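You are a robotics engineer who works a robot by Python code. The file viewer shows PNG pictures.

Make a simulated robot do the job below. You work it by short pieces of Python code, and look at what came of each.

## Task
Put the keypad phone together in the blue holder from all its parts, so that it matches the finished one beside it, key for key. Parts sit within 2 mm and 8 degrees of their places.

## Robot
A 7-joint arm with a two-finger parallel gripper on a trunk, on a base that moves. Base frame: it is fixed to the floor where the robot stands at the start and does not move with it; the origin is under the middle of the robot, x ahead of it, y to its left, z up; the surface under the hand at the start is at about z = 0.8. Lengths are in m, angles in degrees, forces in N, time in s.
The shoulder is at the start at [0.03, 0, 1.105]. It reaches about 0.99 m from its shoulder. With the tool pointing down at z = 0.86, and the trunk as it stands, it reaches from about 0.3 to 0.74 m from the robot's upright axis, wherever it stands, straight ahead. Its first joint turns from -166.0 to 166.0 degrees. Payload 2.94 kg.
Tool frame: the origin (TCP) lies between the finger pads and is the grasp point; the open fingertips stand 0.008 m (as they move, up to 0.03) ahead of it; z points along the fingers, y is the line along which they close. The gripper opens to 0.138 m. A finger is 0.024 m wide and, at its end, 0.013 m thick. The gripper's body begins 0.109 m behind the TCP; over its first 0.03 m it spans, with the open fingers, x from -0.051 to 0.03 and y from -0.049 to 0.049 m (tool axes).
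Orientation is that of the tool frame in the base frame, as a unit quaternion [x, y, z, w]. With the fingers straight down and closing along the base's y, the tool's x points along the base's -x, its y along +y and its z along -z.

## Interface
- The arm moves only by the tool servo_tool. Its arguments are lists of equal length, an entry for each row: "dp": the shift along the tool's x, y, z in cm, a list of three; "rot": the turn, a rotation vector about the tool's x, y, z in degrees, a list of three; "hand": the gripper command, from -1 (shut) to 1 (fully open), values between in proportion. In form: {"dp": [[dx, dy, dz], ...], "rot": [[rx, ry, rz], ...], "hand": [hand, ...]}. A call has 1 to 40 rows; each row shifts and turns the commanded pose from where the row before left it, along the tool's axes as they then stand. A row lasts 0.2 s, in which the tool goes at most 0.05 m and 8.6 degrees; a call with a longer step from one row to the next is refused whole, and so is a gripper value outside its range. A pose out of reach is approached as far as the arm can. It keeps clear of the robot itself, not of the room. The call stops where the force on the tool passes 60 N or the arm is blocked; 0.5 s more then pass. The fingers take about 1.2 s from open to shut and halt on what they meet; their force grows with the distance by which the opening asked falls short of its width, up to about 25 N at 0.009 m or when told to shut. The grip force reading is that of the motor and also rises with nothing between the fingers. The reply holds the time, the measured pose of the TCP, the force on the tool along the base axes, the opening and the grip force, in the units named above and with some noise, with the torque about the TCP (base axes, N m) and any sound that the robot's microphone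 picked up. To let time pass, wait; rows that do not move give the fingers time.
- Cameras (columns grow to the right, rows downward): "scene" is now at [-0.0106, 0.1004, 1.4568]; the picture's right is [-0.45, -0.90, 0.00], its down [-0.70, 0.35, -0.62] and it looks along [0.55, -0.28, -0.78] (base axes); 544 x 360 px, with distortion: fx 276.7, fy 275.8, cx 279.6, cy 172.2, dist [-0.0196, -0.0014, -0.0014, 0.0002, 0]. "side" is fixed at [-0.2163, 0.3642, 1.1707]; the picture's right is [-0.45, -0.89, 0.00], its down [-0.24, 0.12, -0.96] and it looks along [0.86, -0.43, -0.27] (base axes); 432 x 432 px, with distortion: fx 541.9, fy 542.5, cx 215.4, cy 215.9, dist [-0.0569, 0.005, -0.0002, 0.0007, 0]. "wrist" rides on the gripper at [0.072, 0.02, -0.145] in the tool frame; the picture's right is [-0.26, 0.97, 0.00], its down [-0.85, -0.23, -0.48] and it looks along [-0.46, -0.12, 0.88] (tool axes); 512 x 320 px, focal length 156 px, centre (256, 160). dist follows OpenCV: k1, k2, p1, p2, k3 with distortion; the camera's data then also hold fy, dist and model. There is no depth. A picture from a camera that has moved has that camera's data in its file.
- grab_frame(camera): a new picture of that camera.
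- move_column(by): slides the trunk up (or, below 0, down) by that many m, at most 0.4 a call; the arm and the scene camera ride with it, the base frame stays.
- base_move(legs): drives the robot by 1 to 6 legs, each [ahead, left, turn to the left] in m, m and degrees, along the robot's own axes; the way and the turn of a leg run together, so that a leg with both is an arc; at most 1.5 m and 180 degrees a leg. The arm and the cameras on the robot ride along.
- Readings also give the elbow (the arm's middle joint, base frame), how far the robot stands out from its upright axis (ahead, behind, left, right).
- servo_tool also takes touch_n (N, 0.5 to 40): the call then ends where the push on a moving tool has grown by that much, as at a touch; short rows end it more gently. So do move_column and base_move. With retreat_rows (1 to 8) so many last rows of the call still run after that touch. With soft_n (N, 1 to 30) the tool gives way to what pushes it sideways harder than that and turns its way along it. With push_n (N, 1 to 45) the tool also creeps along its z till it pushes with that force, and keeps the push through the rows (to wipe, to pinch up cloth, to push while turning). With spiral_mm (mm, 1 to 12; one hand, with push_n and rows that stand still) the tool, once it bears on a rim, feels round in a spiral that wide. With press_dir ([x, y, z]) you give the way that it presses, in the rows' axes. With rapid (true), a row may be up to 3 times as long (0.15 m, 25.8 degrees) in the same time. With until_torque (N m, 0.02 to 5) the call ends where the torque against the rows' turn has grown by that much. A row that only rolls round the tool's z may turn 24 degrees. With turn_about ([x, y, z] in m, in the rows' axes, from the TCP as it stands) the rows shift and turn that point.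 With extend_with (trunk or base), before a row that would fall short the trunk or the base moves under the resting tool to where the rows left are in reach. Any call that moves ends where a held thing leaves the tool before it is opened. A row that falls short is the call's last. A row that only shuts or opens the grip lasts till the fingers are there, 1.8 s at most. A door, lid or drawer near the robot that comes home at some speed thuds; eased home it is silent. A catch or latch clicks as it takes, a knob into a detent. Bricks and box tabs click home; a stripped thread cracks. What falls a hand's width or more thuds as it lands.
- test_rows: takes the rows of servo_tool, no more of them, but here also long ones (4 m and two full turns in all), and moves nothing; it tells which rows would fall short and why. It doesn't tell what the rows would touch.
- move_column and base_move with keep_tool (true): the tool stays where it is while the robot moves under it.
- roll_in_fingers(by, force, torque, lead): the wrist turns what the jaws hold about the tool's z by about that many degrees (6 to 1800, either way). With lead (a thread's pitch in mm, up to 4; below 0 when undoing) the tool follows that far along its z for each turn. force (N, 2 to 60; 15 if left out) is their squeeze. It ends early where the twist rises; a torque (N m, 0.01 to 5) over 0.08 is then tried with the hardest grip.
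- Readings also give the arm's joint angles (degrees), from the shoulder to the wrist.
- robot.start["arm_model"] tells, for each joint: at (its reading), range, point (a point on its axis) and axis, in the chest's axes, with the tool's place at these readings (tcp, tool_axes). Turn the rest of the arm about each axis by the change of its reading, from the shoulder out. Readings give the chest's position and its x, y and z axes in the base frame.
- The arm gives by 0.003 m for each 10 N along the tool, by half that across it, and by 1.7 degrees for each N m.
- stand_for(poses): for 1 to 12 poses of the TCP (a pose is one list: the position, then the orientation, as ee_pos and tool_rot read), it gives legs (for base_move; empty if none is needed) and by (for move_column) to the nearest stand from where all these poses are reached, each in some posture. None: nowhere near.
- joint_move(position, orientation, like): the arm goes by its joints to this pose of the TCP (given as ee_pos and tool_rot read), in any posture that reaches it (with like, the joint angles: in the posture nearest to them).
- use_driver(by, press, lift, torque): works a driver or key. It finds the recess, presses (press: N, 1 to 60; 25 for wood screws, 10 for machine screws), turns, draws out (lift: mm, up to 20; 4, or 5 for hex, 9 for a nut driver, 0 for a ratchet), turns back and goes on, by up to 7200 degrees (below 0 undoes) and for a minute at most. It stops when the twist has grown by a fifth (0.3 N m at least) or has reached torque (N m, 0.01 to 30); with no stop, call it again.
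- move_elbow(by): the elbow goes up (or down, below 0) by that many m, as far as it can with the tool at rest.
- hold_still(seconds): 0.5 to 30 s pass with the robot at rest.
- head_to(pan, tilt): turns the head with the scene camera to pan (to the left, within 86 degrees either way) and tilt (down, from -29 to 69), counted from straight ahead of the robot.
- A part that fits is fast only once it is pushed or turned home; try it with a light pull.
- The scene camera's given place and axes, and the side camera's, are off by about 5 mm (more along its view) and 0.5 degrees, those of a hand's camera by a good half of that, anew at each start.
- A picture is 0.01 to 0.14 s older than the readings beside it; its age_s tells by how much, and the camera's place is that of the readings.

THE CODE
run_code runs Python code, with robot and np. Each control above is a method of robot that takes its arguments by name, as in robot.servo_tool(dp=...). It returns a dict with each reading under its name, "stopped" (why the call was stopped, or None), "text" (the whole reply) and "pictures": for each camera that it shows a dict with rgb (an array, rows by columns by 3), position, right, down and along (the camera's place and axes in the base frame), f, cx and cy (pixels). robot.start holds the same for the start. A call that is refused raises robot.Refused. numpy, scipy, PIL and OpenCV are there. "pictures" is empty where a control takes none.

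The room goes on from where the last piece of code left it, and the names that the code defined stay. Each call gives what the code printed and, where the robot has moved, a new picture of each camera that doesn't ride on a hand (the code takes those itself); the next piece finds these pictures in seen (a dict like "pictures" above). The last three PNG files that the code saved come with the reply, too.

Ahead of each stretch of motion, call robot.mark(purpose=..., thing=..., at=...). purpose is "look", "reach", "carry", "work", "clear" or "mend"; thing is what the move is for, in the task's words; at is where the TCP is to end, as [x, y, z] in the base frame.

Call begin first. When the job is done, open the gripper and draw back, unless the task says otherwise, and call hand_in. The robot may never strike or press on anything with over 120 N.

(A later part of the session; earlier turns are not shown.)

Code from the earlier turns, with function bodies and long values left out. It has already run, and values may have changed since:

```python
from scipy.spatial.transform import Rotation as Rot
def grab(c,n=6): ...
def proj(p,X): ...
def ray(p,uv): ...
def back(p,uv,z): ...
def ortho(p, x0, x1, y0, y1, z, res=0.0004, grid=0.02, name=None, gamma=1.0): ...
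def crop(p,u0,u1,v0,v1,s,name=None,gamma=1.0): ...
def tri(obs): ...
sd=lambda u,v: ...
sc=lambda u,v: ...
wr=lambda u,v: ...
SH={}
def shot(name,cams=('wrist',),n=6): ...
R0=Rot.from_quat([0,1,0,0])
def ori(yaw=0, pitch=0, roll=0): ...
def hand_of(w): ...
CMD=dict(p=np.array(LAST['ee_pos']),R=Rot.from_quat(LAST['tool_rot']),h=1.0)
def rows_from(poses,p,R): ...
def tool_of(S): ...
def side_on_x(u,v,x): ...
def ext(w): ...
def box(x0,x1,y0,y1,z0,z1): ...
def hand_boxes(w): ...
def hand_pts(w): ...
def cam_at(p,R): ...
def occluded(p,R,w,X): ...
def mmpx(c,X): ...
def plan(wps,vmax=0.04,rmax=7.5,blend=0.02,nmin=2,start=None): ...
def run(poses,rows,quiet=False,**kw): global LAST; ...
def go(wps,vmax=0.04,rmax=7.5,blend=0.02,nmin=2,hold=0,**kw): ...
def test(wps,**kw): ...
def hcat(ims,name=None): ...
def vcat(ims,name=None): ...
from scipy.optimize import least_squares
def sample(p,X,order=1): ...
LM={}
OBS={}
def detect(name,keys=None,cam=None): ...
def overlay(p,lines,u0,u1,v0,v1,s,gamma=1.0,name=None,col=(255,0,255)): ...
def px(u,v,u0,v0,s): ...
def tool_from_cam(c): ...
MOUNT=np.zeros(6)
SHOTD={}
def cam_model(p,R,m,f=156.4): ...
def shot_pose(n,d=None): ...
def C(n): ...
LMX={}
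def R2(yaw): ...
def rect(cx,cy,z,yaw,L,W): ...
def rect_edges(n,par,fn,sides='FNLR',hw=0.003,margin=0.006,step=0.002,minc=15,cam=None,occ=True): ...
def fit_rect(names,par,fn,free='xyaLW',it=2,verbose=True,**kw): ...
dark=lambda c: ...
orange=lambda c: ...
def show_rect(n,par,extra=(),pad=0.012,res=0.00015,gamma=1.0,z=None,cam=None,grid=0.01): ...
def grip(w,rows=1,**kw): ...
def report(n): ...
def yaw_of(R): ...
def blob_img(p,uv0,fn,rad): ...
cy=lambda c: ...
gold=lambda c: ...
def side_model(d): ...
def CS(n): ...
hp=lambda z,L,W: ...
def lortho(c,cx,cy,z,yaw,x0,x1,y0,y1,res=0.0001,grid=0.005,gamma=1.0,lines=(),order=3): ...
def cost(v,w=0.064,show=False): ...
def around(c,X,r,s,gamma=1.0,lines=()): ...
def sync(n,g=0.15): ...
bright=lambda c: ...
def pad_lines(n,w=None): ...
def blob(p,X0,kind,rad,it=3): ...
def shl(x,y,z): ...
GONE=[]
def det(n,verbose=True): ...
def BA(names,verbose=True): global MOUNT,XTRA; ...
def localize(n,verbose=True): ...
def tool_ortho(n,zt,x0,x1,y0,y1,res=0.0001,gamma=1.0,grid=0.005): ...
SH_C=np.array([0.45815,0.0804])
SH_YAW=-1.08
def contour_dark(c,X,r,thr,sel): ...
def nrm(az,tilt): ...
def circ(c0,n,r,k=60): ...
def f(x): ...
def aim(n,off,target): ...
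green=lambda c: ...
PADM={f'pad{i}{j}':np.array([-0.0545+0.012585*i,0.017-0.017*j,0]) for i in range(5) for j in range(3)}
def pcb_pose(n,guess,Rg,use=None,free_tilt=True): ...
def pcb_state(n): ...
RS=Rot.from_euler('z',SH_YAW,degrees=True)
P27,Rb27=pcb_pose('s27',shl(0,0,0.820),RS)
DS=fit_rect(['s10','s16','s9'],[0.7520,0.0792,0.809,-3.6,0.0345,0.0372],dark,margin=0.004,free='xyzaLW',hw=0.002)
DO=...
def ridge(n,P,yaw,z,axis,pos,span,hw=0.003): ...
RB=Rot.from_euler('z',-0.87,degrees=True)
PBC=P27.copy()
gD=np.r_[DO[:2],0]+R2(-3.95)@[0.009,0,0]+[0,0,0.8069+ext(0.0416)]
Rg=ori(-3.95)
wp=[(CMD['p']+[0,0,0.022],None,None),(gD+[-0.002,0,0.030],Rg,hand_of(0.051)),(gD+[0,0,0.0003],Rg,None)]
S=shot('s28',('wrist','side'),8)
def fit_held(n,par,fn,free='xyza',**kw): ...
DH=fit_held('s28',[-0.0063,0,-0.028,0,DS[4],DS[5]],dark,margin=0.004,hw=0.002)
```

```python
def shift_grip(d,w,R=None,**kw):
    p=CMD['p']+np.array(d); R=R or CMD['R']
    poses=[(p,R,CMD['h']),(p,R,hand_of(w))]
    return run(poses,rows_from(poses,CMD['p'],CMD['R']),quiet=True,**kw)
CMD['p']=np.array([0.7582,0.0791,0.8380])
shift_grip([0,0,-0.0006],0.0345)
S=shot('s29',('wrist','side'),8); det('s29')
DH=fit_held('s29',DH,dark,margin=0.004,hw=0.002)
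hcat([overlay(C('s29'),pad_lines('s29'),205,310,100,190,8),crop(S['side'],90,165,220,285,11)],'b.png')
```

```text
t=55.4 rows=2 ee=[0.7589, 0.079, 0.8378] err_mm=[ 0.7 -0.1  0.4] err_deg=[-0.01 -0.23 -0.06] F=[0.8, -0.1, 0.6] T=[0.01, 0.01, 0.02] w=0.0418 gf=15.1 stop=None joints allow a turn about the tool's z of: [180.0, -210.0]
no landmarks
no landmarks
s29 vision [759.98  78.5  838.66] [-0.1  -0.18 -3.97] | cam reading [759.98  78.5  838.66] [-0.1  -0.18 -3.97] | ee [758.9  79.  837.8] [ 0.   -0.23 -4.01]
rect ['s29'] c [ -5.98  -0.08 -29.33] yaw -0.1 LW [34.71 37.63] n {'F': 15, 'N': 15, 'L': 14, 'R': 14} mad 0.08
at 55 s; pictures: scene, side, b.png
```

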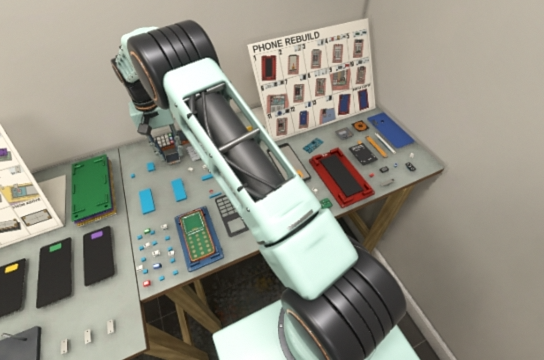

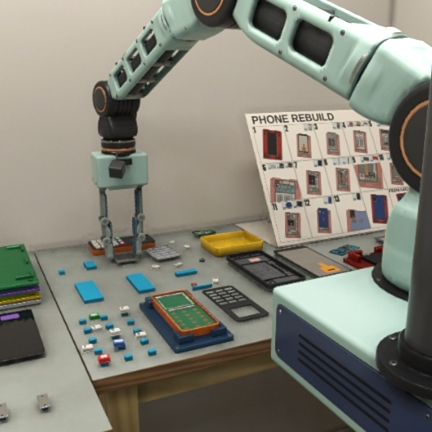

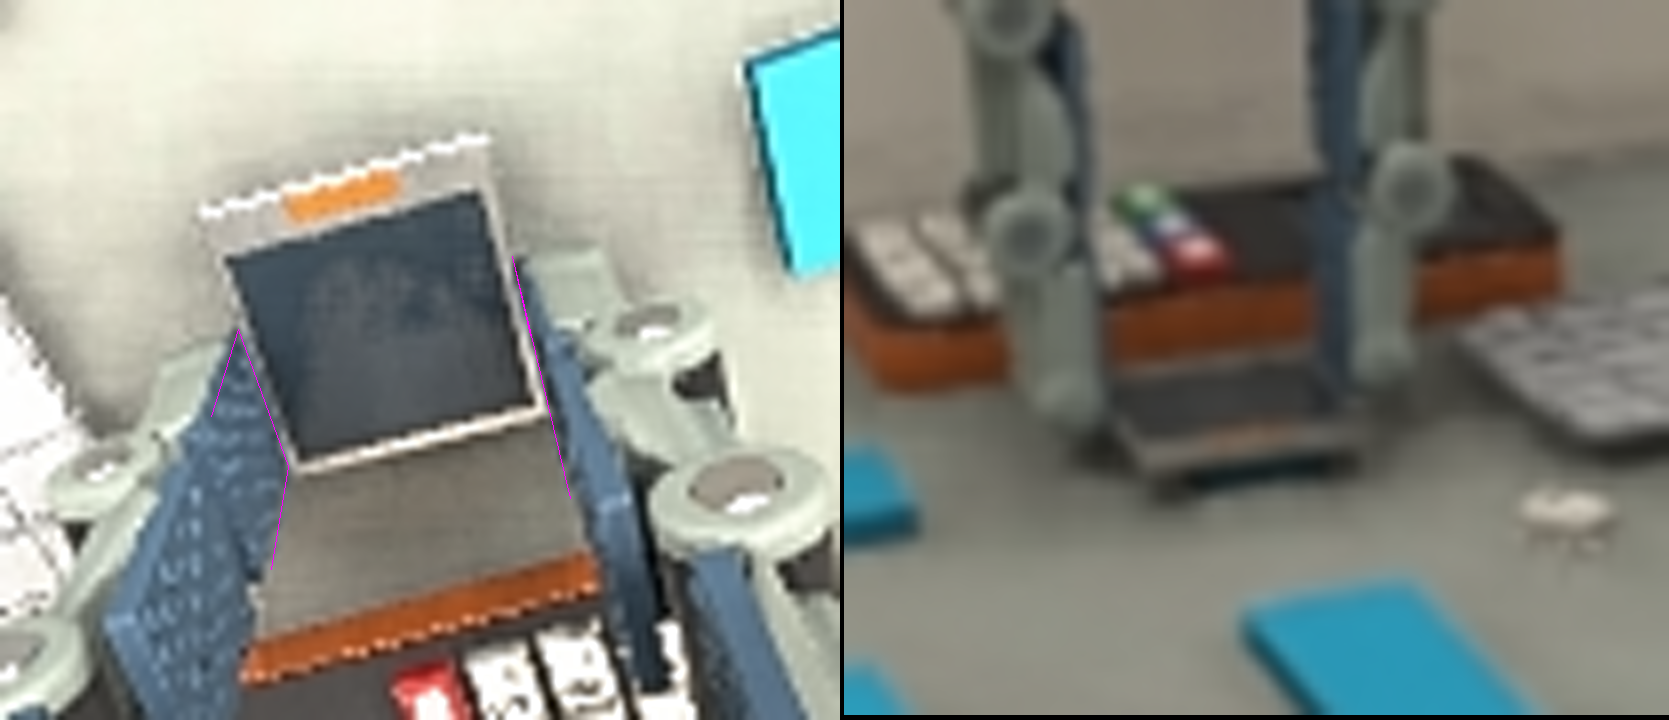

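```python
CMD['p']=np.array([0.7585,0.0790,0.8381])
OFFD=np.array([0.0087,-0.0001,0.0291]); DT=PBC+RB.apply([0.0348,0,0])
Rp=ori(-0.87,3); tD=np.r_[DT[:2],0.8285]-Rp.apply(OFFD); print(tD)
robot.mark(purpose='carry',thing='display into its frame on the board',at=[tD[0],tD[1],0.854])
go([(CMD['p']+[-0.002,0,0.038],None),(tD+[0,0,0.020],Rp),(tD,Rp)],blend=0.012,vmax=0.035)
S=shot('s30',('wrist','side'),8); det('s30'); print(list(OBS['s30']))
def disp_state(n):
    global DH
    DH=fit_held(n,DH,dark,margin=0.004,hw=0.002); p,R=shot_pose(n)
    for nm,x in(('near',-0.022),('far',0.022)):
        q=R0.inv().apply(DH[:3]+R2(DH[3])@[x-0.00271,0,-0.0032]); print(nm,(RB.inv().apply(p+R.apply(q)-PBC)*1000).round(2),end=' ')
    print('(want 12.8 / 56.8, y 0)')
disp_state('s30')
hcat([crop(S['wrist'],190,340,50,200,6,gamma=1.2),crop(S['side'],130,245,260,365,8)],'a.png')
```

```text
[0.50013713 0.08012639 0.85801544]
t=58.0 rows=11 ee=[0.5, 0.0794, 0.8559] err_mm=[-0.1 -0.7 -2.1] err_deg=[-0.21  0.14  0.29] F=[0.2, -0.6, -1.0] T=[0.0, 0.0, 0.0] w=0.0418 gf=15.4 stop=None joints allow a turn about the tool's z of: [210.0, -250.0]
   q [-22.6, 25.3, 0.4, 125.2, -3.4, 27.0, 26.6] chest [0.1006, -0.0703, 1.1044]
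loc s30 27 med px 0.05 [-0.27  0.59 -0.67] [0.07 0.04 0.  ]
s30 vision [499.8   79.69 855.94] [-0.19 -2.71 -0.65] | cam reading [500.07  79.1  856.61] [-0.26 -2.75 -0.65] | ee [500.   79.4 855.9] [-0.23 -2.86 -0.57]
['st10', 'st12', 'st20', 'st22', 'st30', 'st31', 'st32', 'st40', 'st41', 'ho00', 'ho01', 'ho02', 'ho10', 'ho11', 'ho12', 'ho21', 'ho22', 'ho32', 'qpad20', 'qpad21', 'qpad22', 'qpad30', 'qpad31', 'qpad32', 'qpad40', 'qpad41', 'qpad42']
rect ['s30'] c [ -5.59  -0.18 -30.16] yaw -0.13 LW [34.71 37.63] n {'F': 15, 'N': 15, 'L': 14, 'R': 14} mad 0.09
near [12.94 -0.69  1.46] far [56.89 -0.61  3.54] (want 12.8 / 56.8, y 0)
at 58 s; pictures: scene, side, a.png
```

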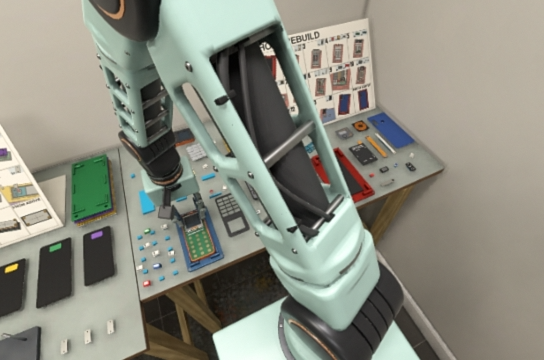

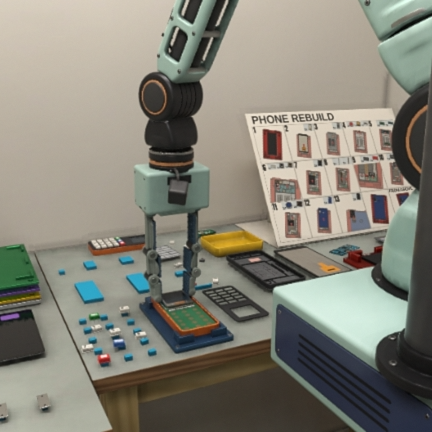

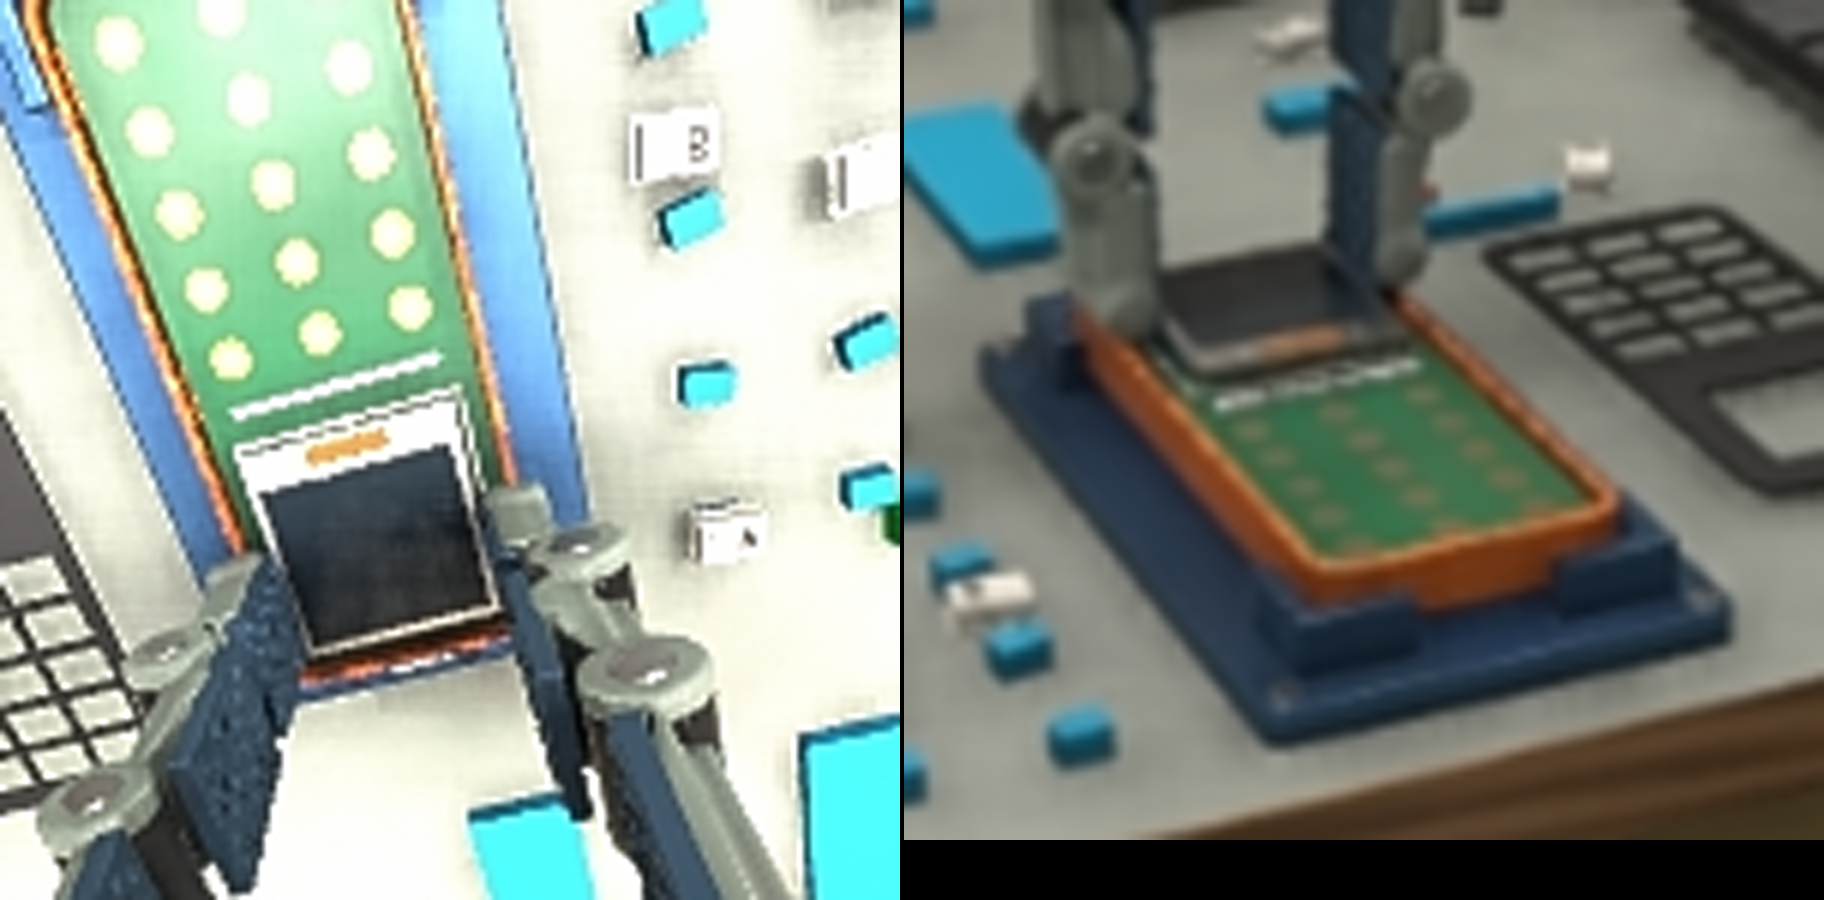

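```python
sync('s30')
t=CMD['p']+[0.0,0.00045,0]
go([(t+[0,0,-0.0003],None),([t[0],t[1],0.8505],None)],vmax=0.0015,blend=0.0003,touch_n=3)
S=shot('s31',('wrist','side'),8); det('s31')
def disp_state(n,z=0.0293):
    D=fit_held(n,[DH[0],DH[1],-z,DH[3],DH[4],DH[5]],dark,margin=0.004,hw=0.002,free='xyaLW'); p,R=shot_pose(n)
    for nm,x in(('near',-0.022),('far',0.022)):
        q=R0.inv().apply(D[:3]+R2(D[3])@[x-0.00271,0,-0.0032]); print(nm,(RB.inv().apply(p+R.apply(q)-PBC)*1000).round(2),end=' ')
    print('(want 12.8 / 56.8, y 0)')
disp_state('s31')
hcat([lortho(C('s31'),*PBC[:2],0.8225,-0.87,-0.004,0.068,-0.036,0.036,0.00008),crop(S['side'],140,215,270,335,11)],'a.png')
```

```text
sync [-0.34 -0.44 -2.07] [-0.17  0.29  0.22]
t=59.5 rows=6 ee=[0.5006, 0.0801, 0.8552] err_mm=[ 0.8 -0.   4.7] err_deg=[-0.18  0.09  0.14] F=[-0.4, -1.6, 0.1] T=[0.04, -0.01, -0.01] w=0.0418 gf=15.1 stop=stopped in row 5: the force on the tool changed by as much as was asked; the commanded pose now lies on the row's line, as far along as the tool got joints allow a turn about the tool's z of: [210.0, -250.0] stopped in row 5: the force on the tool changed by as much as was asked; the commanded pose now lies on the row's line, as far along as the tool got
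   q [-22.6, 25.6, 0.4, 125.1, -3.4, 26.7, 26.7] chest [0.1004, -0.0704, 1.1044]
loc s31 28 med px 0.06 [ 0.05  0.01 -1.29] [0.04 0.01 0.04]
s31 vision [500.46  80.45 854.19] [-0.05 -2.77 -0.67] | cam reading [500.41  80.44 855.48] [-0.09 -2.78 -0.7 ] | ee [500.6  80.1 855.2] [-0.23 -2.86 -0.69]
rect ['s31'] c [ -5.93  -0.09 -29.3 ] yaw -0.14 LW [34.4 37.6] n {'F': 15, 'N': 15, 'L': 14, 'R': 14} mad 0.08
near [13.25  0.28  0.52] far [57.19  0.33  2.65] (want 12.8 / 56.8, y 0)
at 59 s; pictures: scene, side, a.png
```

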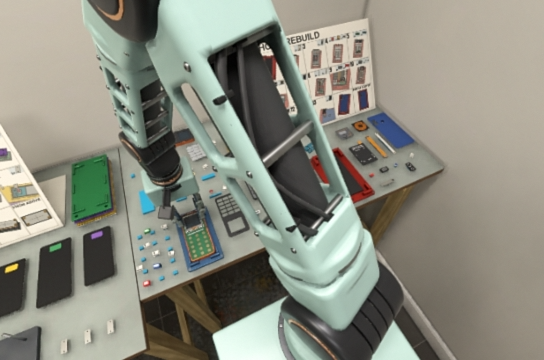

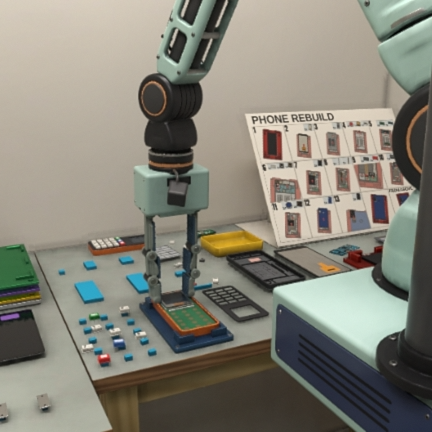

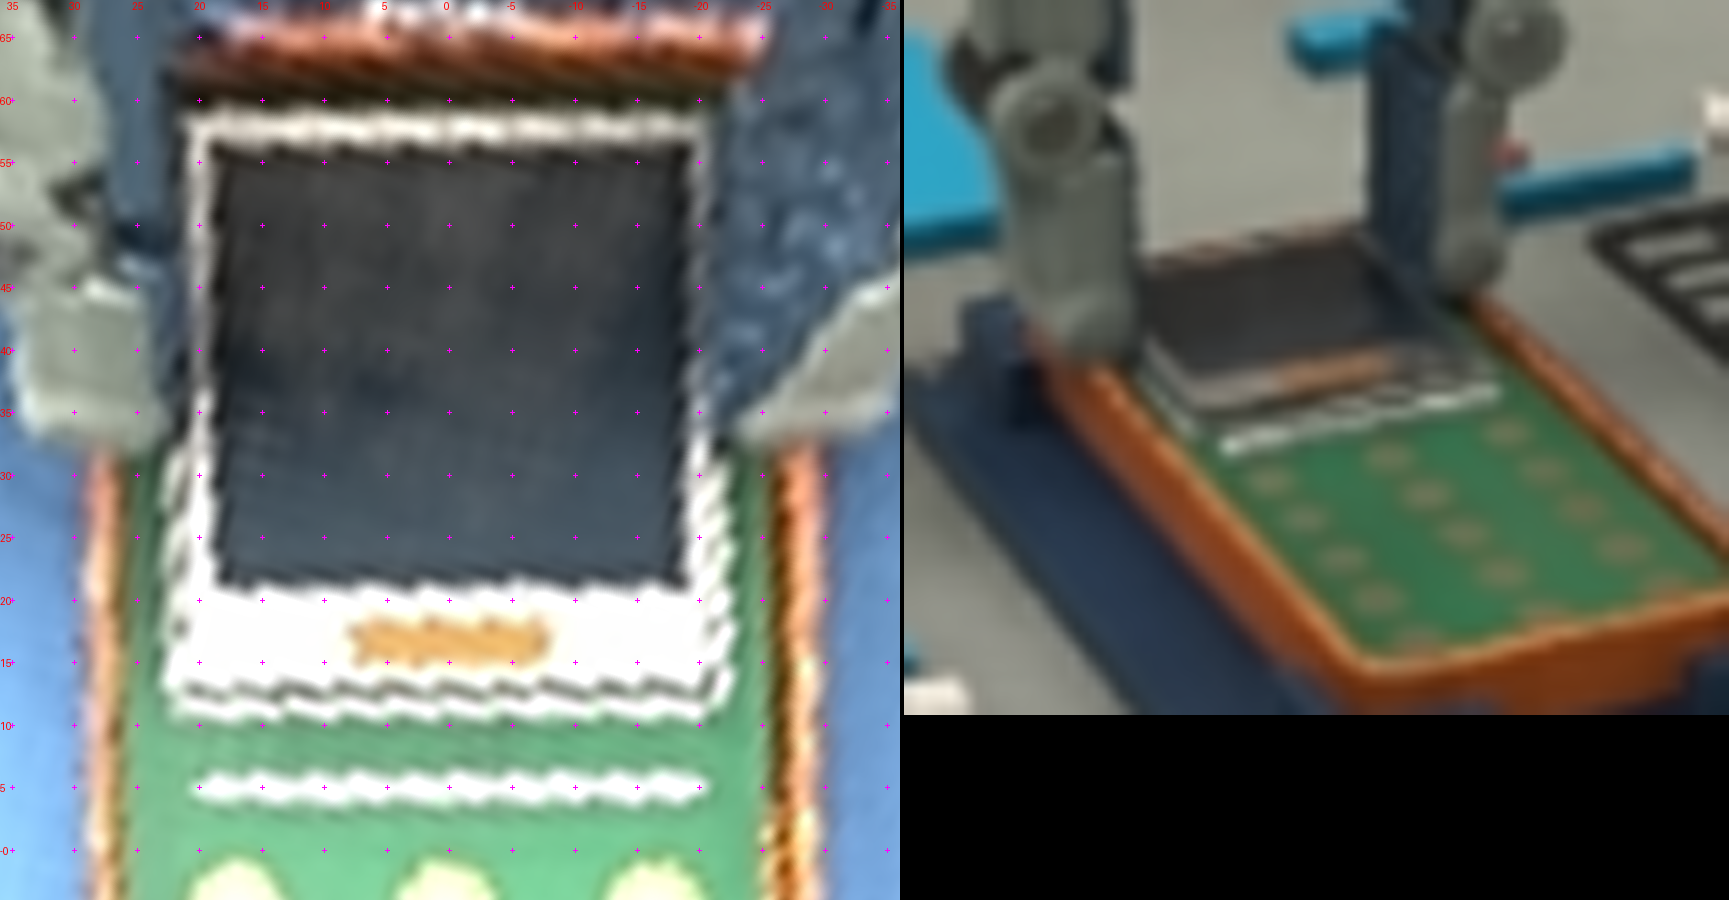

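```python
sync('s31',0)
go([(CMD['p']+[-0.00055,-0.0001,0.0],None)],nmin=1,quiet=True)
S=shot('s32',('wrist',),8); det('s32'); disp_state('s32')
```

```text
sync [-0.14  0.35 -1.01] [-0.    0.19  0.17]
t=60.1 rows=3 ee=[0.5005, 0.0801, 0.8552] err_mm=[ 0.6 -0.3  1. ] err_deg=[-0.18  0.09  0.14] F=[0.9, 0.3, 0.2] T=[0.04, -0.02, -0.01] w=0.0418 gf=15.3 stop=None joints allow a turn about the tool's z of: [210.0, -250.0]
loc s32 27 med px 0.06 [ 0.06 -0.02 -1.32] [ 0.05 -0.    0.03]
s32 vision [500.33  80.41 854.24] [-0.05 -2.76 -0.68] | cam reading [500.26  80.42 855.56] [-0.1  -2.76 -0.71] | ee [500.5  80.1 855.2] [-0.23 -2.86 -0.69]
rect ['s32'] c [ -5.92  -0.09 -29.3 ] yaw -0.13 LW [34.39 37.59] n {'F': 15, 'N': 15, 'L': 14, 'R': 14} mad 0.09
near [13.12  0.23  0.58] far [57.07  0.28  2.7 ] (want 12.8 / 56.8, y 0)
at 60 s; pictures: scene, side
```

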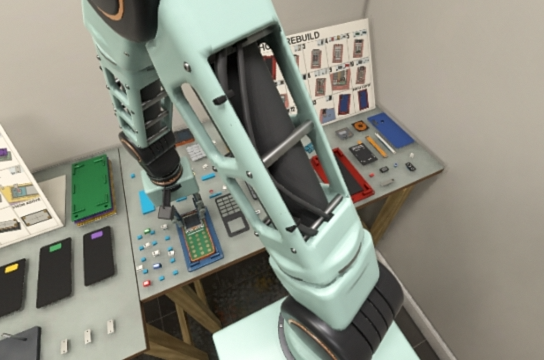

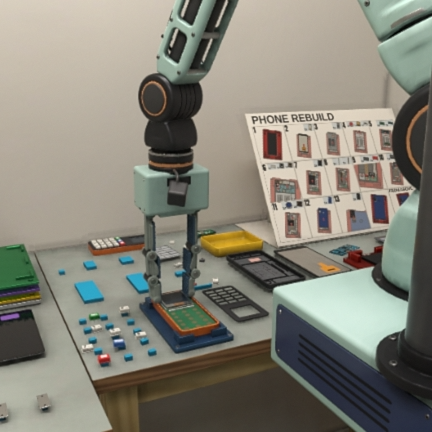

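```python
sync('s32',0)
go([(CMD['p']+[-0.00045,-0.0001,0.0],None)],nmin=1,quiet=True)
S=shot('s33',('wrist',),8); det('s33'); disp_state('s33')
```

```text
sync [0.42 0.05 0.05] [-0.    0.19  0.16]
t=60.9 rows=3 ee=[0.4999, 0.0803, 0.8535] err_mm=[ 0.  -0.  -0.7] err_deg=[-0.3  -0.13  0.14] F=[1.2, 0.2, 0.7] T=[0.0, 0.0, 0.01] w=0.0418 gf=14.7 stop=None joints allow a turn about the tool's z of: [210.0, -250.0]
loc s33 28 med px 0.09 [-0.15  1.26 -1.05] [-0.05  0.2   0.1 ]
s33 vision [499.4   80.06 854.1 ] [-0.12 -2.84 -0.68] | cam reading [499.55  78.8  855.15] [-0.07 -3.05 -0.78] | ee [499.9  80.3 853.5] [-0.34 -3.09 -0.69]
rect ['s33'] c [ -5.93  -0.05 -29.3 ] yaw -0.08 LW [34.41 37.55] n {'F': 15, 'N': 15, 'L': 14, 'R': 14} mad 0.08
near [12.24 -0.15  0.39] far [56.19 -0.06  2.58] (want 12.8 / 56.8, y 0)
at 61 s; pictures: scene, side
```

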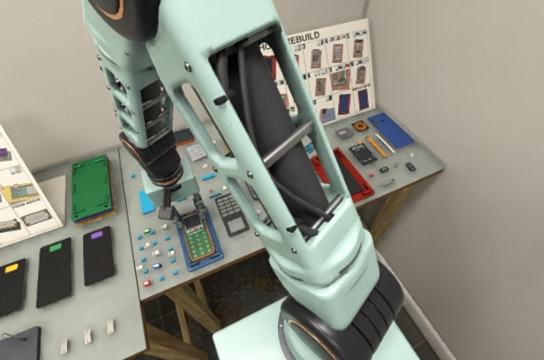

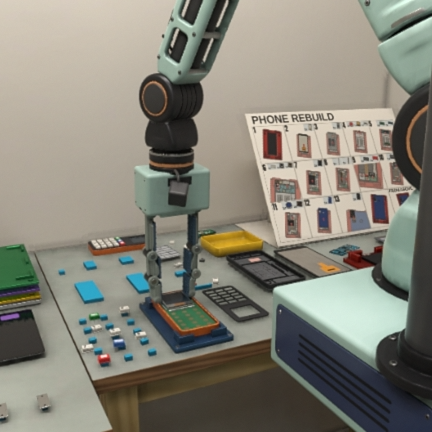

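```python
sync('s33',0)
robot.mark(purpose='clear',thing='display',at=(CMD['p']+[0,0,0.03]).tolist())
grip(0.047)
S=shot('s34',('wrist','side'),8)
GONE.append('qpad'); det('s34')
use=[k for k in PADM if k[3] in '1234']
P34,Rb34=pcb_pose('s34',PBC,RB,use=use,free_tilt=False); print('in shell',((P34-shl(0,0,0))@R2(SH_YAW)*1000).round(2))
D=fit_rect(['s34'],[*(PBC+RB.apply([0.0375,0,0.0032])),-0.87,DS[4],DS[5]],dark,margin=0.004,hw=0.002,occ=False)
print('display centre on board',(RB.inv().apply(D[:3]-P34)*1000-[2.71,0,0]).round(2))
hcat([lortho(C('s34'),*PBC[:2],0.8225,-0.87,-0.004,0.068,-0.036,0.036,0.00008),crop(S['side'],140,215,270,335,11)],'a.png')
```

```text
sync [-0.47 -0.25 -0.14] [-0.07  0.12  0.16]
t=61.5 rows=1 ee=[0.4997, 0.0803, 0.8535] err_mm=[ 0.3  0.2 -0.6] err_deg=[-0.3  -0.13  0.26] F=[0.4, -0.3, 0.6] T=[-0.01, 0.0, 0.0] w=0.0473 gf=0.1 stop=None mean force: [0.33, -0.22, -0.24] joints allow a turn about the tool's z of: [210.0, -250.0]
loc s34 18 med px 0.05 [-0.43  1.12 -0.97] [-0.01  0.03  0.08]
s34 vision [498.92  79.98 854.13] [-0.11 -2.98 -0.68] | cam reading [499.35  78.86 855.1 ] [-0.09 -3.   -0.76] | ee [499.7  80.3 853.5] [-0.34 -3.09 -0.57]
pcb s34 9 [457.81  80.7  819.99] [ 0.  -0.  -1.1] in tool [42.83  0.28 31.96] [ 0.07  2.98 -0.42] med 0.04443040419784694
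in shell [ -0.35   0.29 819.99]
rect ['s34'] c [495.67  79.88 822.93] yaw -0.4 LW [34.74 37.95] n {'F': 15, 'N': 15, 'L': 14, 'R': 14} mad 0.09
display centre on board [35.16 -0.24  2.94]
at 62 s; pictures: scene, side, a.png
```

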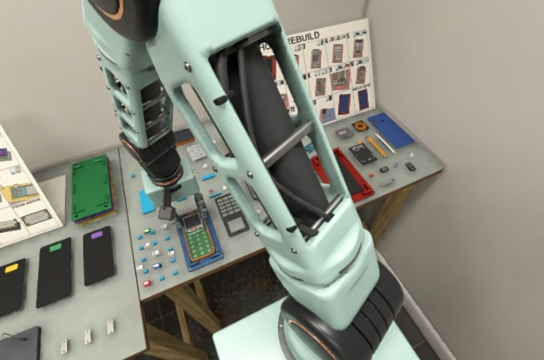

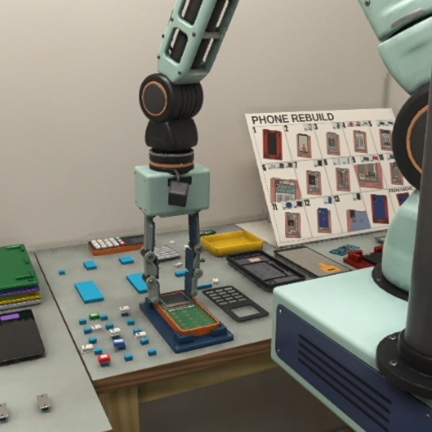

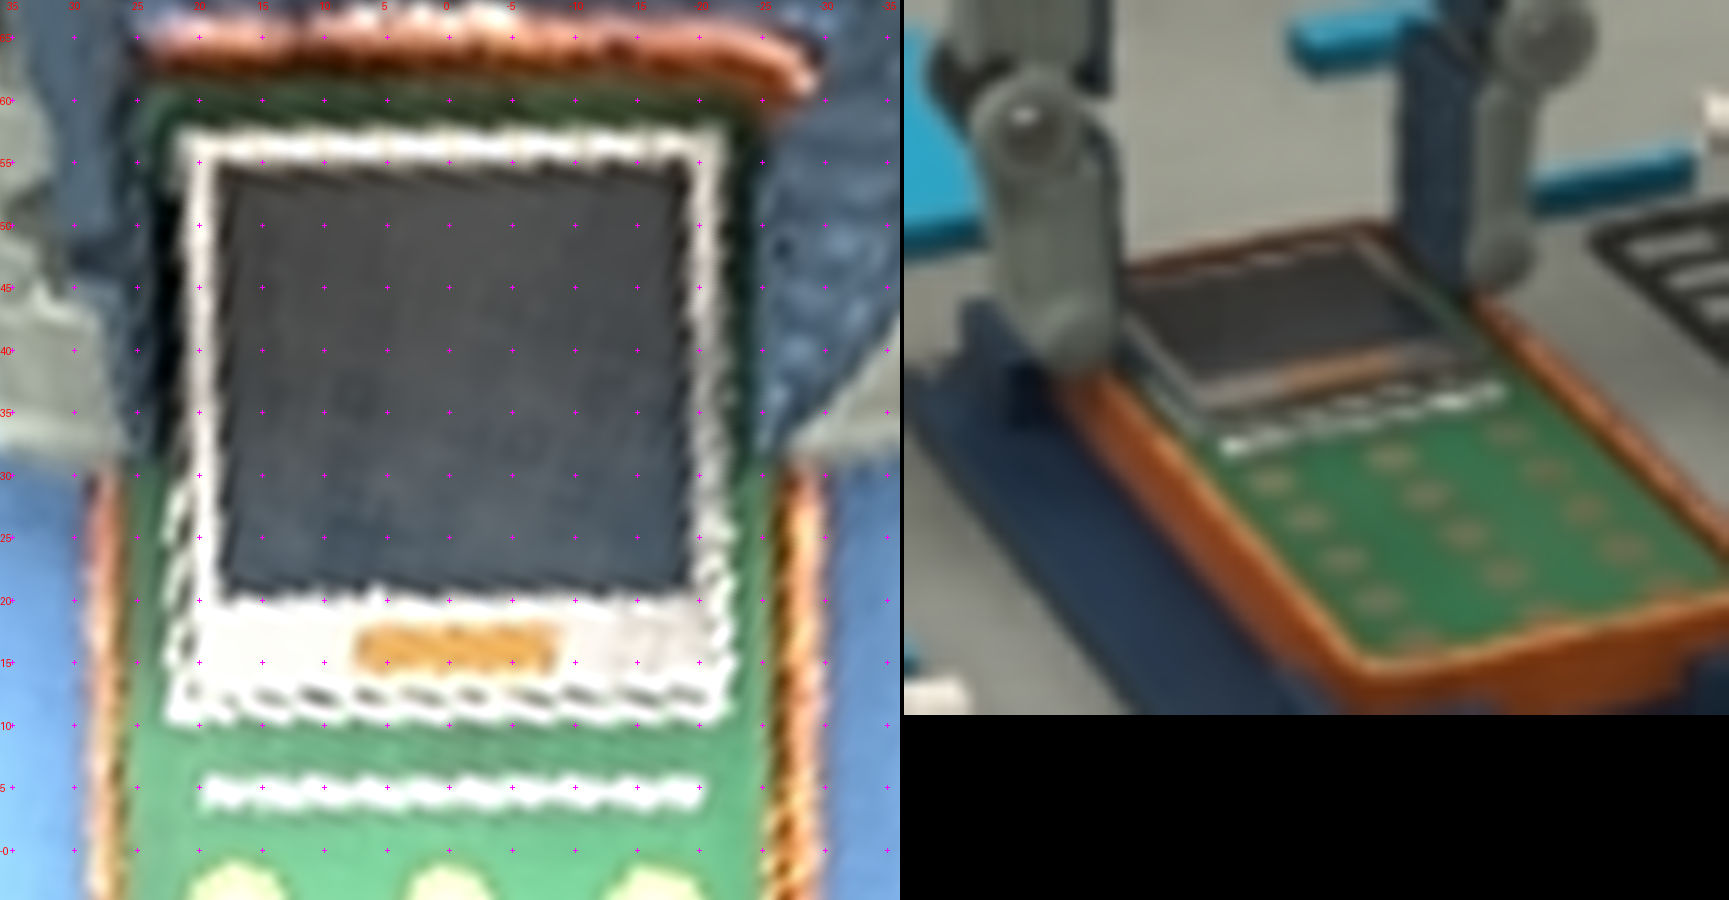

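```python
PBC=np.r_[P34[:2],0.8199]; RB=Rot.from_euler('z',-1.05,degrees=True)
# fix the two far pictures by the display's known place
for n in('s28','s29'):
    D=fit_held(n,[-0.006,0,-0.029,0,DS[4],DS[5]],dark,margin=0.004,hw=0.002); p,R=shot_pose(n,np.zeros(6)); e=DS[:3]-(p+R.apply(R0.inv().apply(D[:3]))); SHOTD[n]=np.r_[e,0,0,0]; print(e*1000)
hcat([lortho(C(n),0.746,0.0,0.808,6,-0.042,0.042,-0.034,0.034,0.00011,grid=0.01,gamma=3) for n in('s29','s10','s22')],'a.png')
```

```text
rect ['s28'] c [ -5.95  -0.23 -28.84] yaw 0.01 LW [34.71 37.63] n {'F': 15, 'N': 15, 'L': 14, 'R': 14} mad 0.08
[-1.91205345  0.48596287 -0.4918613 ]
rect ['s29'] c [ -5.98  -0.08 -29.33] yaw -0.1 LW [34.71 37.63] n {'F': 15, 'N': 15, 'L': 14, 'R': 14} mad 0.08
[-1.92068252  0.55011368 -0.14792111]
at 62 s; pictures: a.png
```

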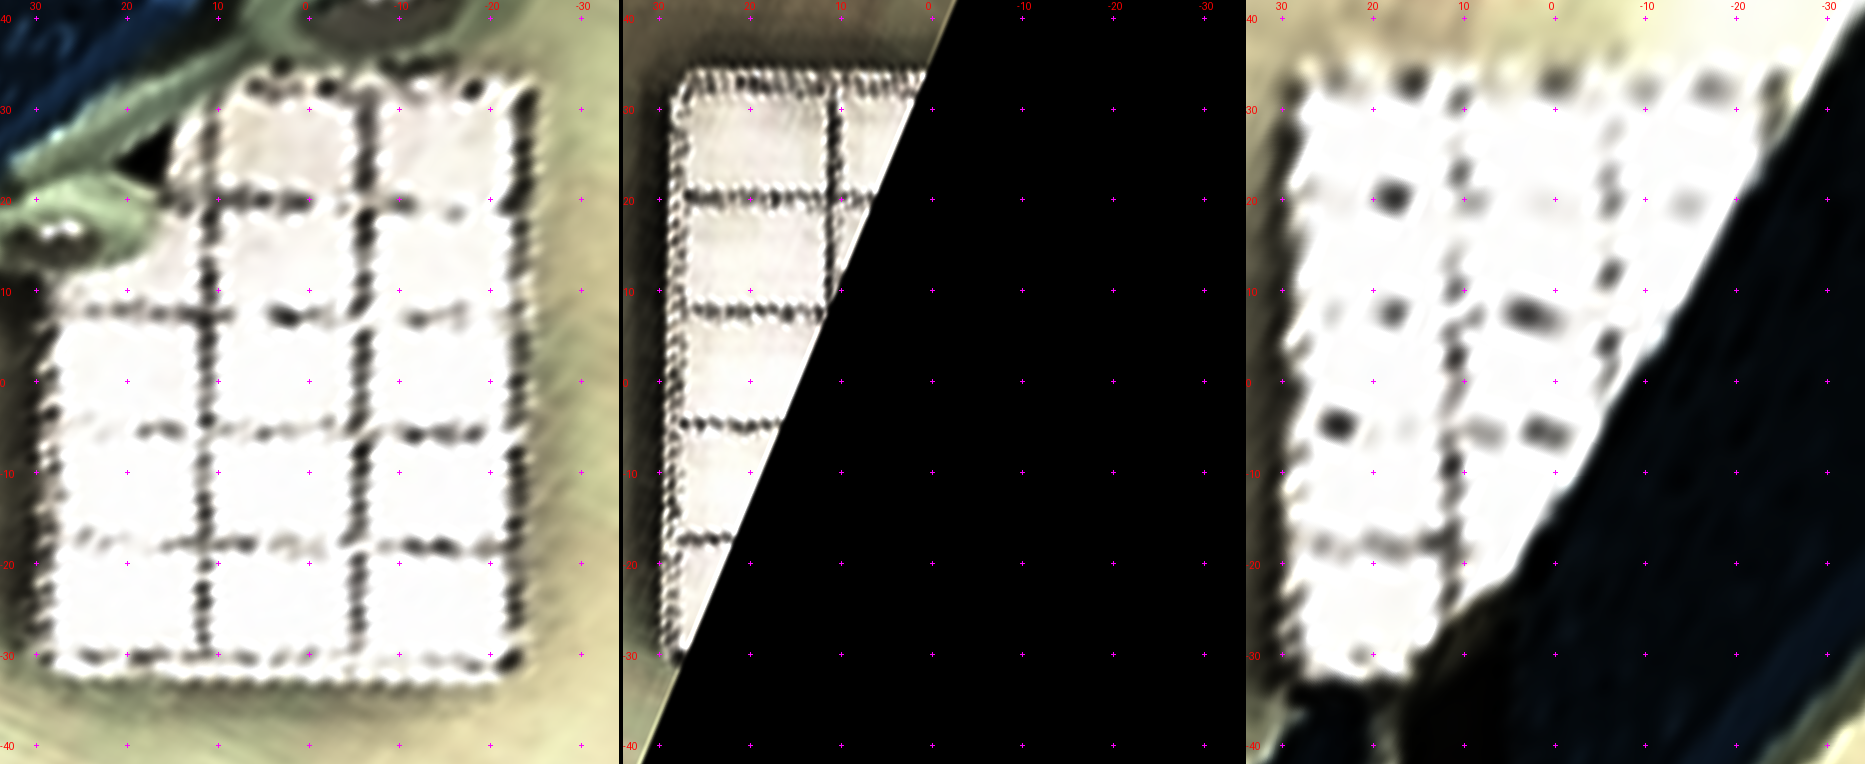

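```python
NEW={'stSp':([0.7374,0.2045],0.011,19),'stBa':([0.7515,0.1478],0.023,12),'stA':([0.635,-0.003],0.025,0),'stB':([0.562,-0.002],0.021,0),'stDi':([0.7495,0.0795],0.023,30),'stSh':([0.633,0.18],0.044,5),'stPc':([0.633,0.094],0.043,24),'stC':([0.402,-0.113],0.028,0)}
ALL=[f's{i}' for i in range(35)]
for k,(xy,rad,first) in NEW.items():
    LM[k]=('stand',np.r_[xy,0.8058],rad); out=[]
    for n in ALL[first:]:
        if n in('s0','s1','s16','s17','s18'): continue
        c=C(n); X=LM[k][1]; p,R=shot_pose(n)
        if (X-c['position'])@c['along']<0.05: continue
        ring=X+np.array([[np.cos(a),np.sin(a),0] for a in np.linspace(0,6.28,17)]+[[0,0,0]])*rad
        if occluded(p,R,SH[n]['w']+0.003,ring).any(): continue
        b=blob(c,X,'stand',rad)
        if b is None: continue
        out.append((n,b))
    if out:
        A=np.median([b[1] for n,b in out]); good=[(n,b) for n,b in out if abs(b[1]/A-1)<0.08]
        print(k,round(A),[(n,((b[0]-LM[k][1])[:2]*1000).round(1).tolist()) for n,b in good])
        for n,b in good: OBS[n][k]=(proj(C(n),b[0]),b[0],b[1])
        LMX[k]=np.median([b[0] for n,b in good],0); LM[k]=('stand',LMX[k].copy(),rad)
```

```text
stSp 133 [('s19', [-1.2, -1.0]), ('s20', [-1.1, -1.0]), ('s21', [-1.2, -1.2])]
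stBa 661 [('s12', [-3.3, 0.7]), ('s13', [-3.9, 0.7]), ('s14', [-3.0, 0.9]), ('s15', [-3.4, 0.8]), ('s19', [-3.4, 0.8]), ('s20', [-2.4, 0.9]), ('s21', [-3.1, 0.7])]
stA 507 [('s3', [-0.7, 2.9]), ('s4', [-0.9, 3.2]), ('s12', [-0.7, 3.6]), ('s13', [-0.8, 3.5]), ('s14', [-0.7, 3.4]), ('s15', [-0.8, 3.4]), ('s19', [-0.7, 3.3]), ('s20', [-0.7, 3.4]), ('s21', [-0.8, 3.4]), ('s28', [-1.0, 3.1]), ('s29', [-1.2, 3.1])]
stB 157 [('s3', [-0.4, 3.4]), ('s4', [-0.4, 3.6]), ('s12', [-0.3, 3.6]), ('s13', [-0.3, 3.6]), ('s14', [-0.2, 3.5]), ('s15', [-0.3, 3.4]), ('s19', [-0.0, 3.4]), ('s20', [-0.0, 3.5]), ('s21', [-0.1, 3.3]), ('s22', [-0.4, 3.6]), ('s23', [-0.4, 3.4])]
stSh 2517 [('s9', [-5.6, 0.4])]
stC 773 [('s2', [0.4, 2.4]), ('s5', [0.5, 2.2]), ('s6', [0.5, 2.4]), ('s7', [0.4, 2.3]), ('s8', [0.3, 2.8]), ('s24', [0.3, 2.1]), ('s25', [0.5, 2.4]), ('s26', [0.7, 2.0]), ('s27', [0.8, 2.0]), ('s30', [0.5, 2.4]), ('s31', [0.6, 2.3]), ('s32', [0.6, 2.4]), ('s33', [0.7, 2.4]), ('s34', [0.5, 2.8])]
at 62 s; pictures: none, as the robot has not moved
```

```python
for n in ALL:
    for k in('stSp','stBa','stSh'): OBS.get(n,{}).pop(k,None)
for k in('stSh','stPc'): LMX.pop(k,None); LM.pop(k,None)
for k in('stSp','stBa'):
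    b=blob(C('s28'),np.r_[NEW[k][0],0.8058],'stand',NEW[k][1]); print(k,b); LMX[k]=b[0]; LM[k]=('stand',b[0].copy(),NEW[k][1]); 
def fit_grid(c,par,free='xya',rows=range(6),cols=range(4),verbose=True,mask=None):
    """dark grid lines of the mat: par = cx,cy,z,yaw"""
    par=np.array(par,float); ix=['xyza'.index(ch) for ch in free]; t=np.arange(-0.002,0.00201,0.0001)
    for it in range(3):
        E=[]
        segs=[(0,(i-2.5)*0.012585,(j-1)*0.017,0.0065) for i in rows for j in range(3)]+[(1,(1.5-j)*0.017,(i-2)*0.012585,0.0045) for j in cols for i in range(5)]
        for ax,pos,mid,h in segs:
            a=mid+np.linspace(-h,h,25); T_,A_=np.meshgrid(t+pos,a,indexing='ij'); L=np.stack([T_,A_,0*T_] if ax==0 else [A_,T_,0*T_],-1)
            X=par[:3]+L@R2(par[3]).T; uv=proj(c,X)
            if uv.min()<0 or uv[...,1].max()>319: continue
            S_=sample(c,X); v=S_[...,1].mean(1)
            if S_[...,0].min()<70 or np.abs(S_[...,2]-S_[...,0]).max()>40 or (mask and mask(X.reshape(-1,3)).any()): continue
            base=np.interp(t,[t[0],t[-1]],[v[:6].mean(),v[-6:].mean()]); d=base-v
            if d.max()<8: continue
            w=np.clip(d-0.35*d.max(),0,None); tt=(w*t).sum()/w.sum()+pos
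            Xe=par[:3]+R2(par[3])@([tt,mid,0] if ax==0 else [mid,tt,0]); E.append((ax,pos,Xe-c['position']))
        D=np.array([e[2] for e in E]); AX=np.array([e[0] for e in E]); PS=np.array([e[1] for e in E])
        def f(x):
            q=par.copy(); q[ix]=x; X=c['position']+D*((q[2]-c['position'][2])/D[:,2])[:,None]; L=(X-q[:3])@R2(q[3]); return (L[np.arange(len(E)),AX]-PS)*1000
        s=least_squares(f,par[ix],loss='cauchy',f_scale=0.2,x_scale=[1 if i==3 else 1e-3 for i in ix]); par[ix]=s.x
    if verbose: print('grid',(par[:3]*1000).round(2),par[3].round(2),'n',(AX==0).sum(),(AX==1).sum(),'mad',np.median(np.abs(s.fun)).round(2))
    return par
for n in('s28','s29'): MG=fit_grid(C(n),[0.7467,0.0028,0.8075,5.3],free='xyza',rows=range(1,5),cols=(1,2)); MG=fit_grid(C(n),[0.7467,0.0028,0.8075,5.3],rows=range(1,5),cols=(1,2))
sync('s34',0)
gM=np.r_[MG[:2],0]+R2(MG[3])@[0.013,0,0]+[0,0,0.8053+ext(0.053)]; Rg=ori(MG[3]); print(gM)
robot.mark(purpose='reach',thing='key mat',at=gM.tolist())
wp=[(CMD['p']+[0,0,0.022],None,None),(gM+[-0.002,0,0.030],Rg,hand_of(0.062)),(gM+[0,0,0.0003],Rg,None)]
go(wp,blend=0.014,vmax=0.035)
S=shot('s35',('wrist','side'),8)
LM['stDi']=('stand',np.array([0.7495,0.0795,0.8058]),0.023)
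det('s35'); print(list(OBS['s35']))
def held_cam(n): c=cam_model(np.zeros(3),R0,MOUNT); c['rgb']=SH[n]['wrist']['rgb']; return c
MH=fit_grid(held_cam('s35'),[-0.013,0,-0.028,0],free='xyza',rows=range(1,5),cols=(1,2))
hcat([tool_ortho('s35',-MH[2],-0.052,0.026,-0.04,0.04,0.00009,gamma=2),overlay(CS('s35'),pad_lines('s35'),125,200,215,280,11)],'b.png')
```

```text
stSp (array([0.73742115, 0.20355534, 0.8058    ]), np.float32(110.06334))
stBa (array([0.74965902, 0.14853492, 0.8058    ]), np.float32(602.2264))
grid [746.81   2.67 807.74] 4.76 n 11 9 mad 0.05
grid [746.89   2.53 807.5 ] 4.76 n 11 9 mad 0.05
grid [746.63   2.92 808.11] 4.97 n 11 10 mad 0.04
grid [746.82   2.56 807.5 ] 4.98 n 11 10 mad 0.05
sync [-0.49 -0.08  0.03] [-0.06 -0.02  0.16]
[0.75976624 0.00368405 0.83543414]
t=64.4 rows=12 ee=[0.7597, 0.0036, 0.8361] err_mm=[-0.1 -0.1  0.4] err_deg=[ 0.12 -0.11 -0.05] F=[-0.7, 0.3, 0.1] T=[-0.01, 0.01, 0.0] w=0.0618 gf=0.0 stop=None joints allow a turn about the tool's z of: [190.0, -200.0]
   q [-5.4, 57.4, 2.4, 65.6, -2.4, 57.0, 3.1] chest [0.1004, -0.0703, 1.1044]
loc s35 2 med px 0.09 [-0.08 -0.68  0.22] [0.01 0.   0.04]
s35 vision [759.16   3.75 836.48] [0.02 0.03 4.84] | cam reading [759.24   4.43 836.25] [0.02 0.03 4.8 ] | ee [759.7   3.6 836.1] [ 0.11 -0.11  4.93]
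['stSp', 'stBa']
grid [-12.23  -0.06 -30.  ] 0.31 n 11 10 mad 0.06
at 64 s; pictures: scene, side, b.png
```

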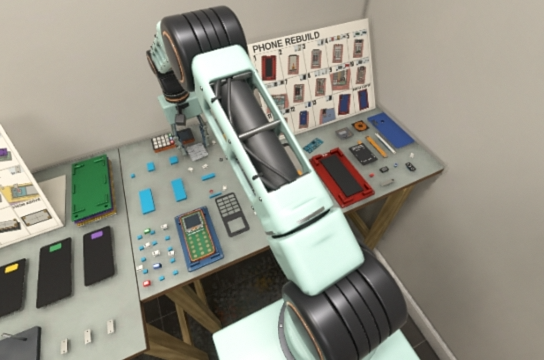

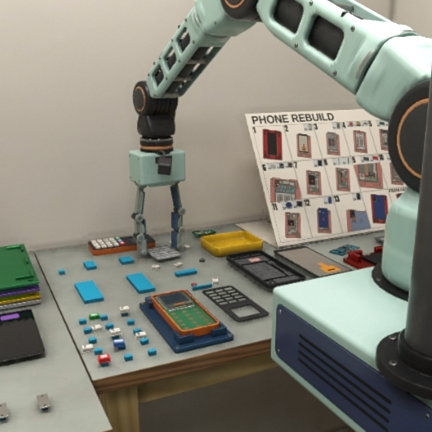

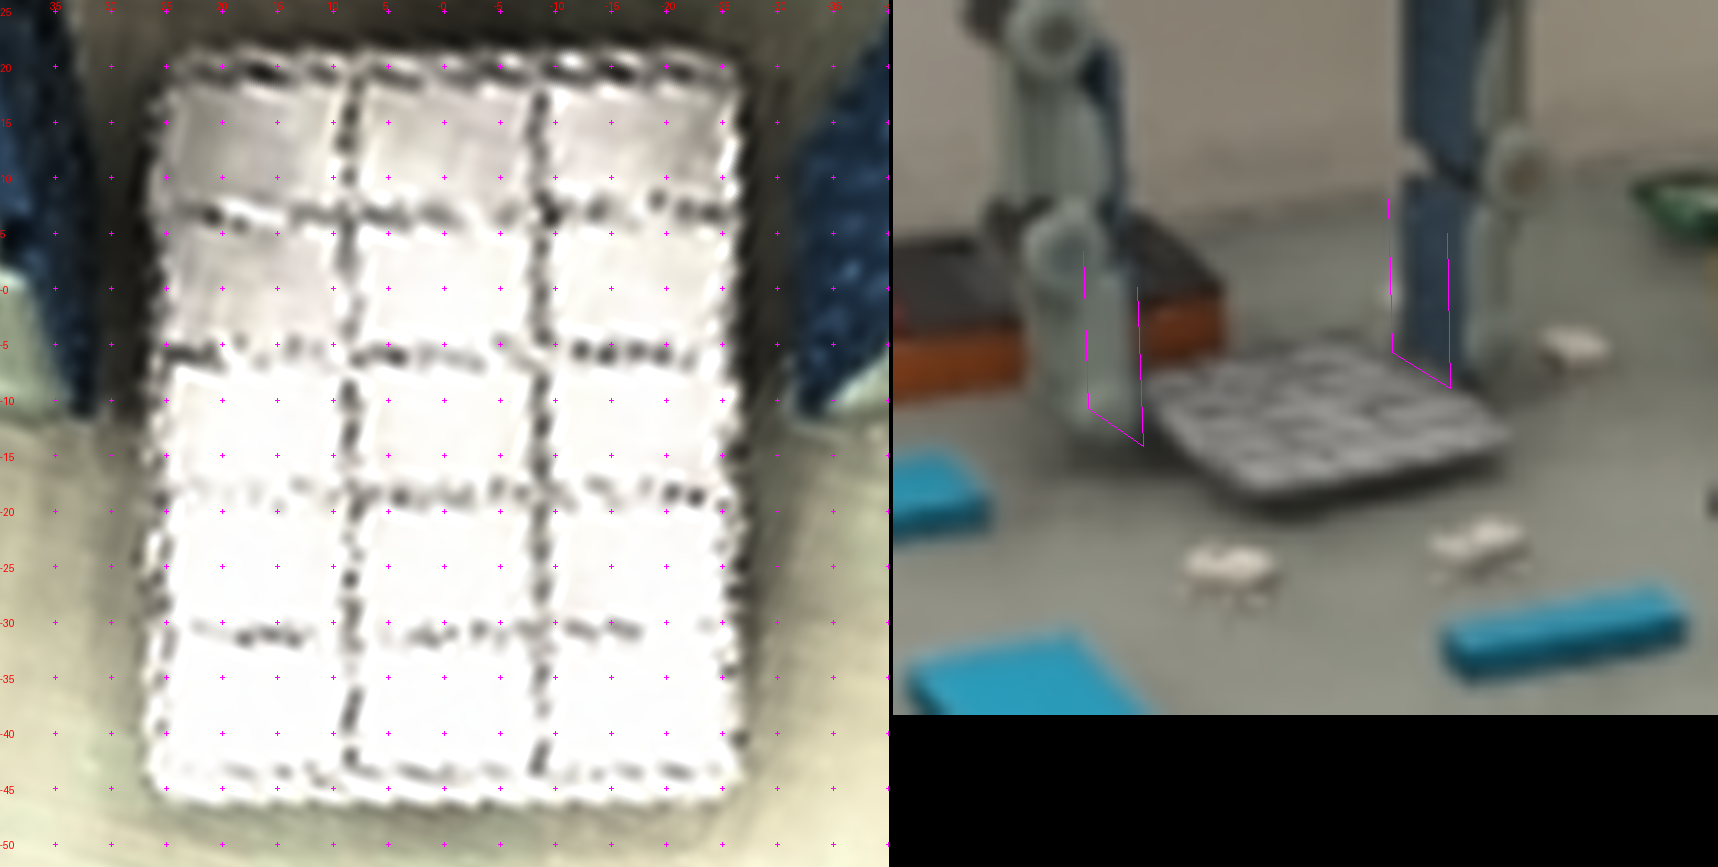

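```python
sync('s35')
shift_grip([0,0,-0.0013],0.0465)
S=shot('s36',('wrist','side'),8); det('s36')
MH=fit_grid(held_cam('s36'),[-0.0125,0,-0.028,0],free='xyza',rows=range(1,5),cols=(1,2))
hcat([tool_ortho('s36',-MH[2],-0.052,0.026,-0.04,0.04,0.00009,gamma=2),crop(S['side'],125,200,215,280,11)],'b.png')
```

```text
sync [-0.61  0.06  0.74] [ 0.02  0.04 -0.14]
t=65.3 rows=2 ee=[0.7596, 0.0032, 0.8345] err_mm=[ 0.4 -0.5 -0.7] err_deg=[ 0.12 -0.11 -0.03] F=[0.8, -0.1, 0.1] T=[0.02, -0.02, 0.03] w=0.053 gf=15.0 stop=None joints allow a turn about the tool's z of: [190.0, -200.0]
loc s36 2 med px 0.05 [-0.5   0.14 -0.07] [-0.02 -0.    0.04]
s36 vision [759.18   3.15 835.18] [0.07 0.02 4.84] | cam reading [759.68   3.02 835.25] [0.09 0.02 4.8 ] | ee [759.6   3.2 834.5] [ 0.11 -0.11  4.93]
grid [-12.6   -0.04 -27.36] 0.24 n 12 10 mad 0.08
at 65 s; pictures: scene, side, b.png
```

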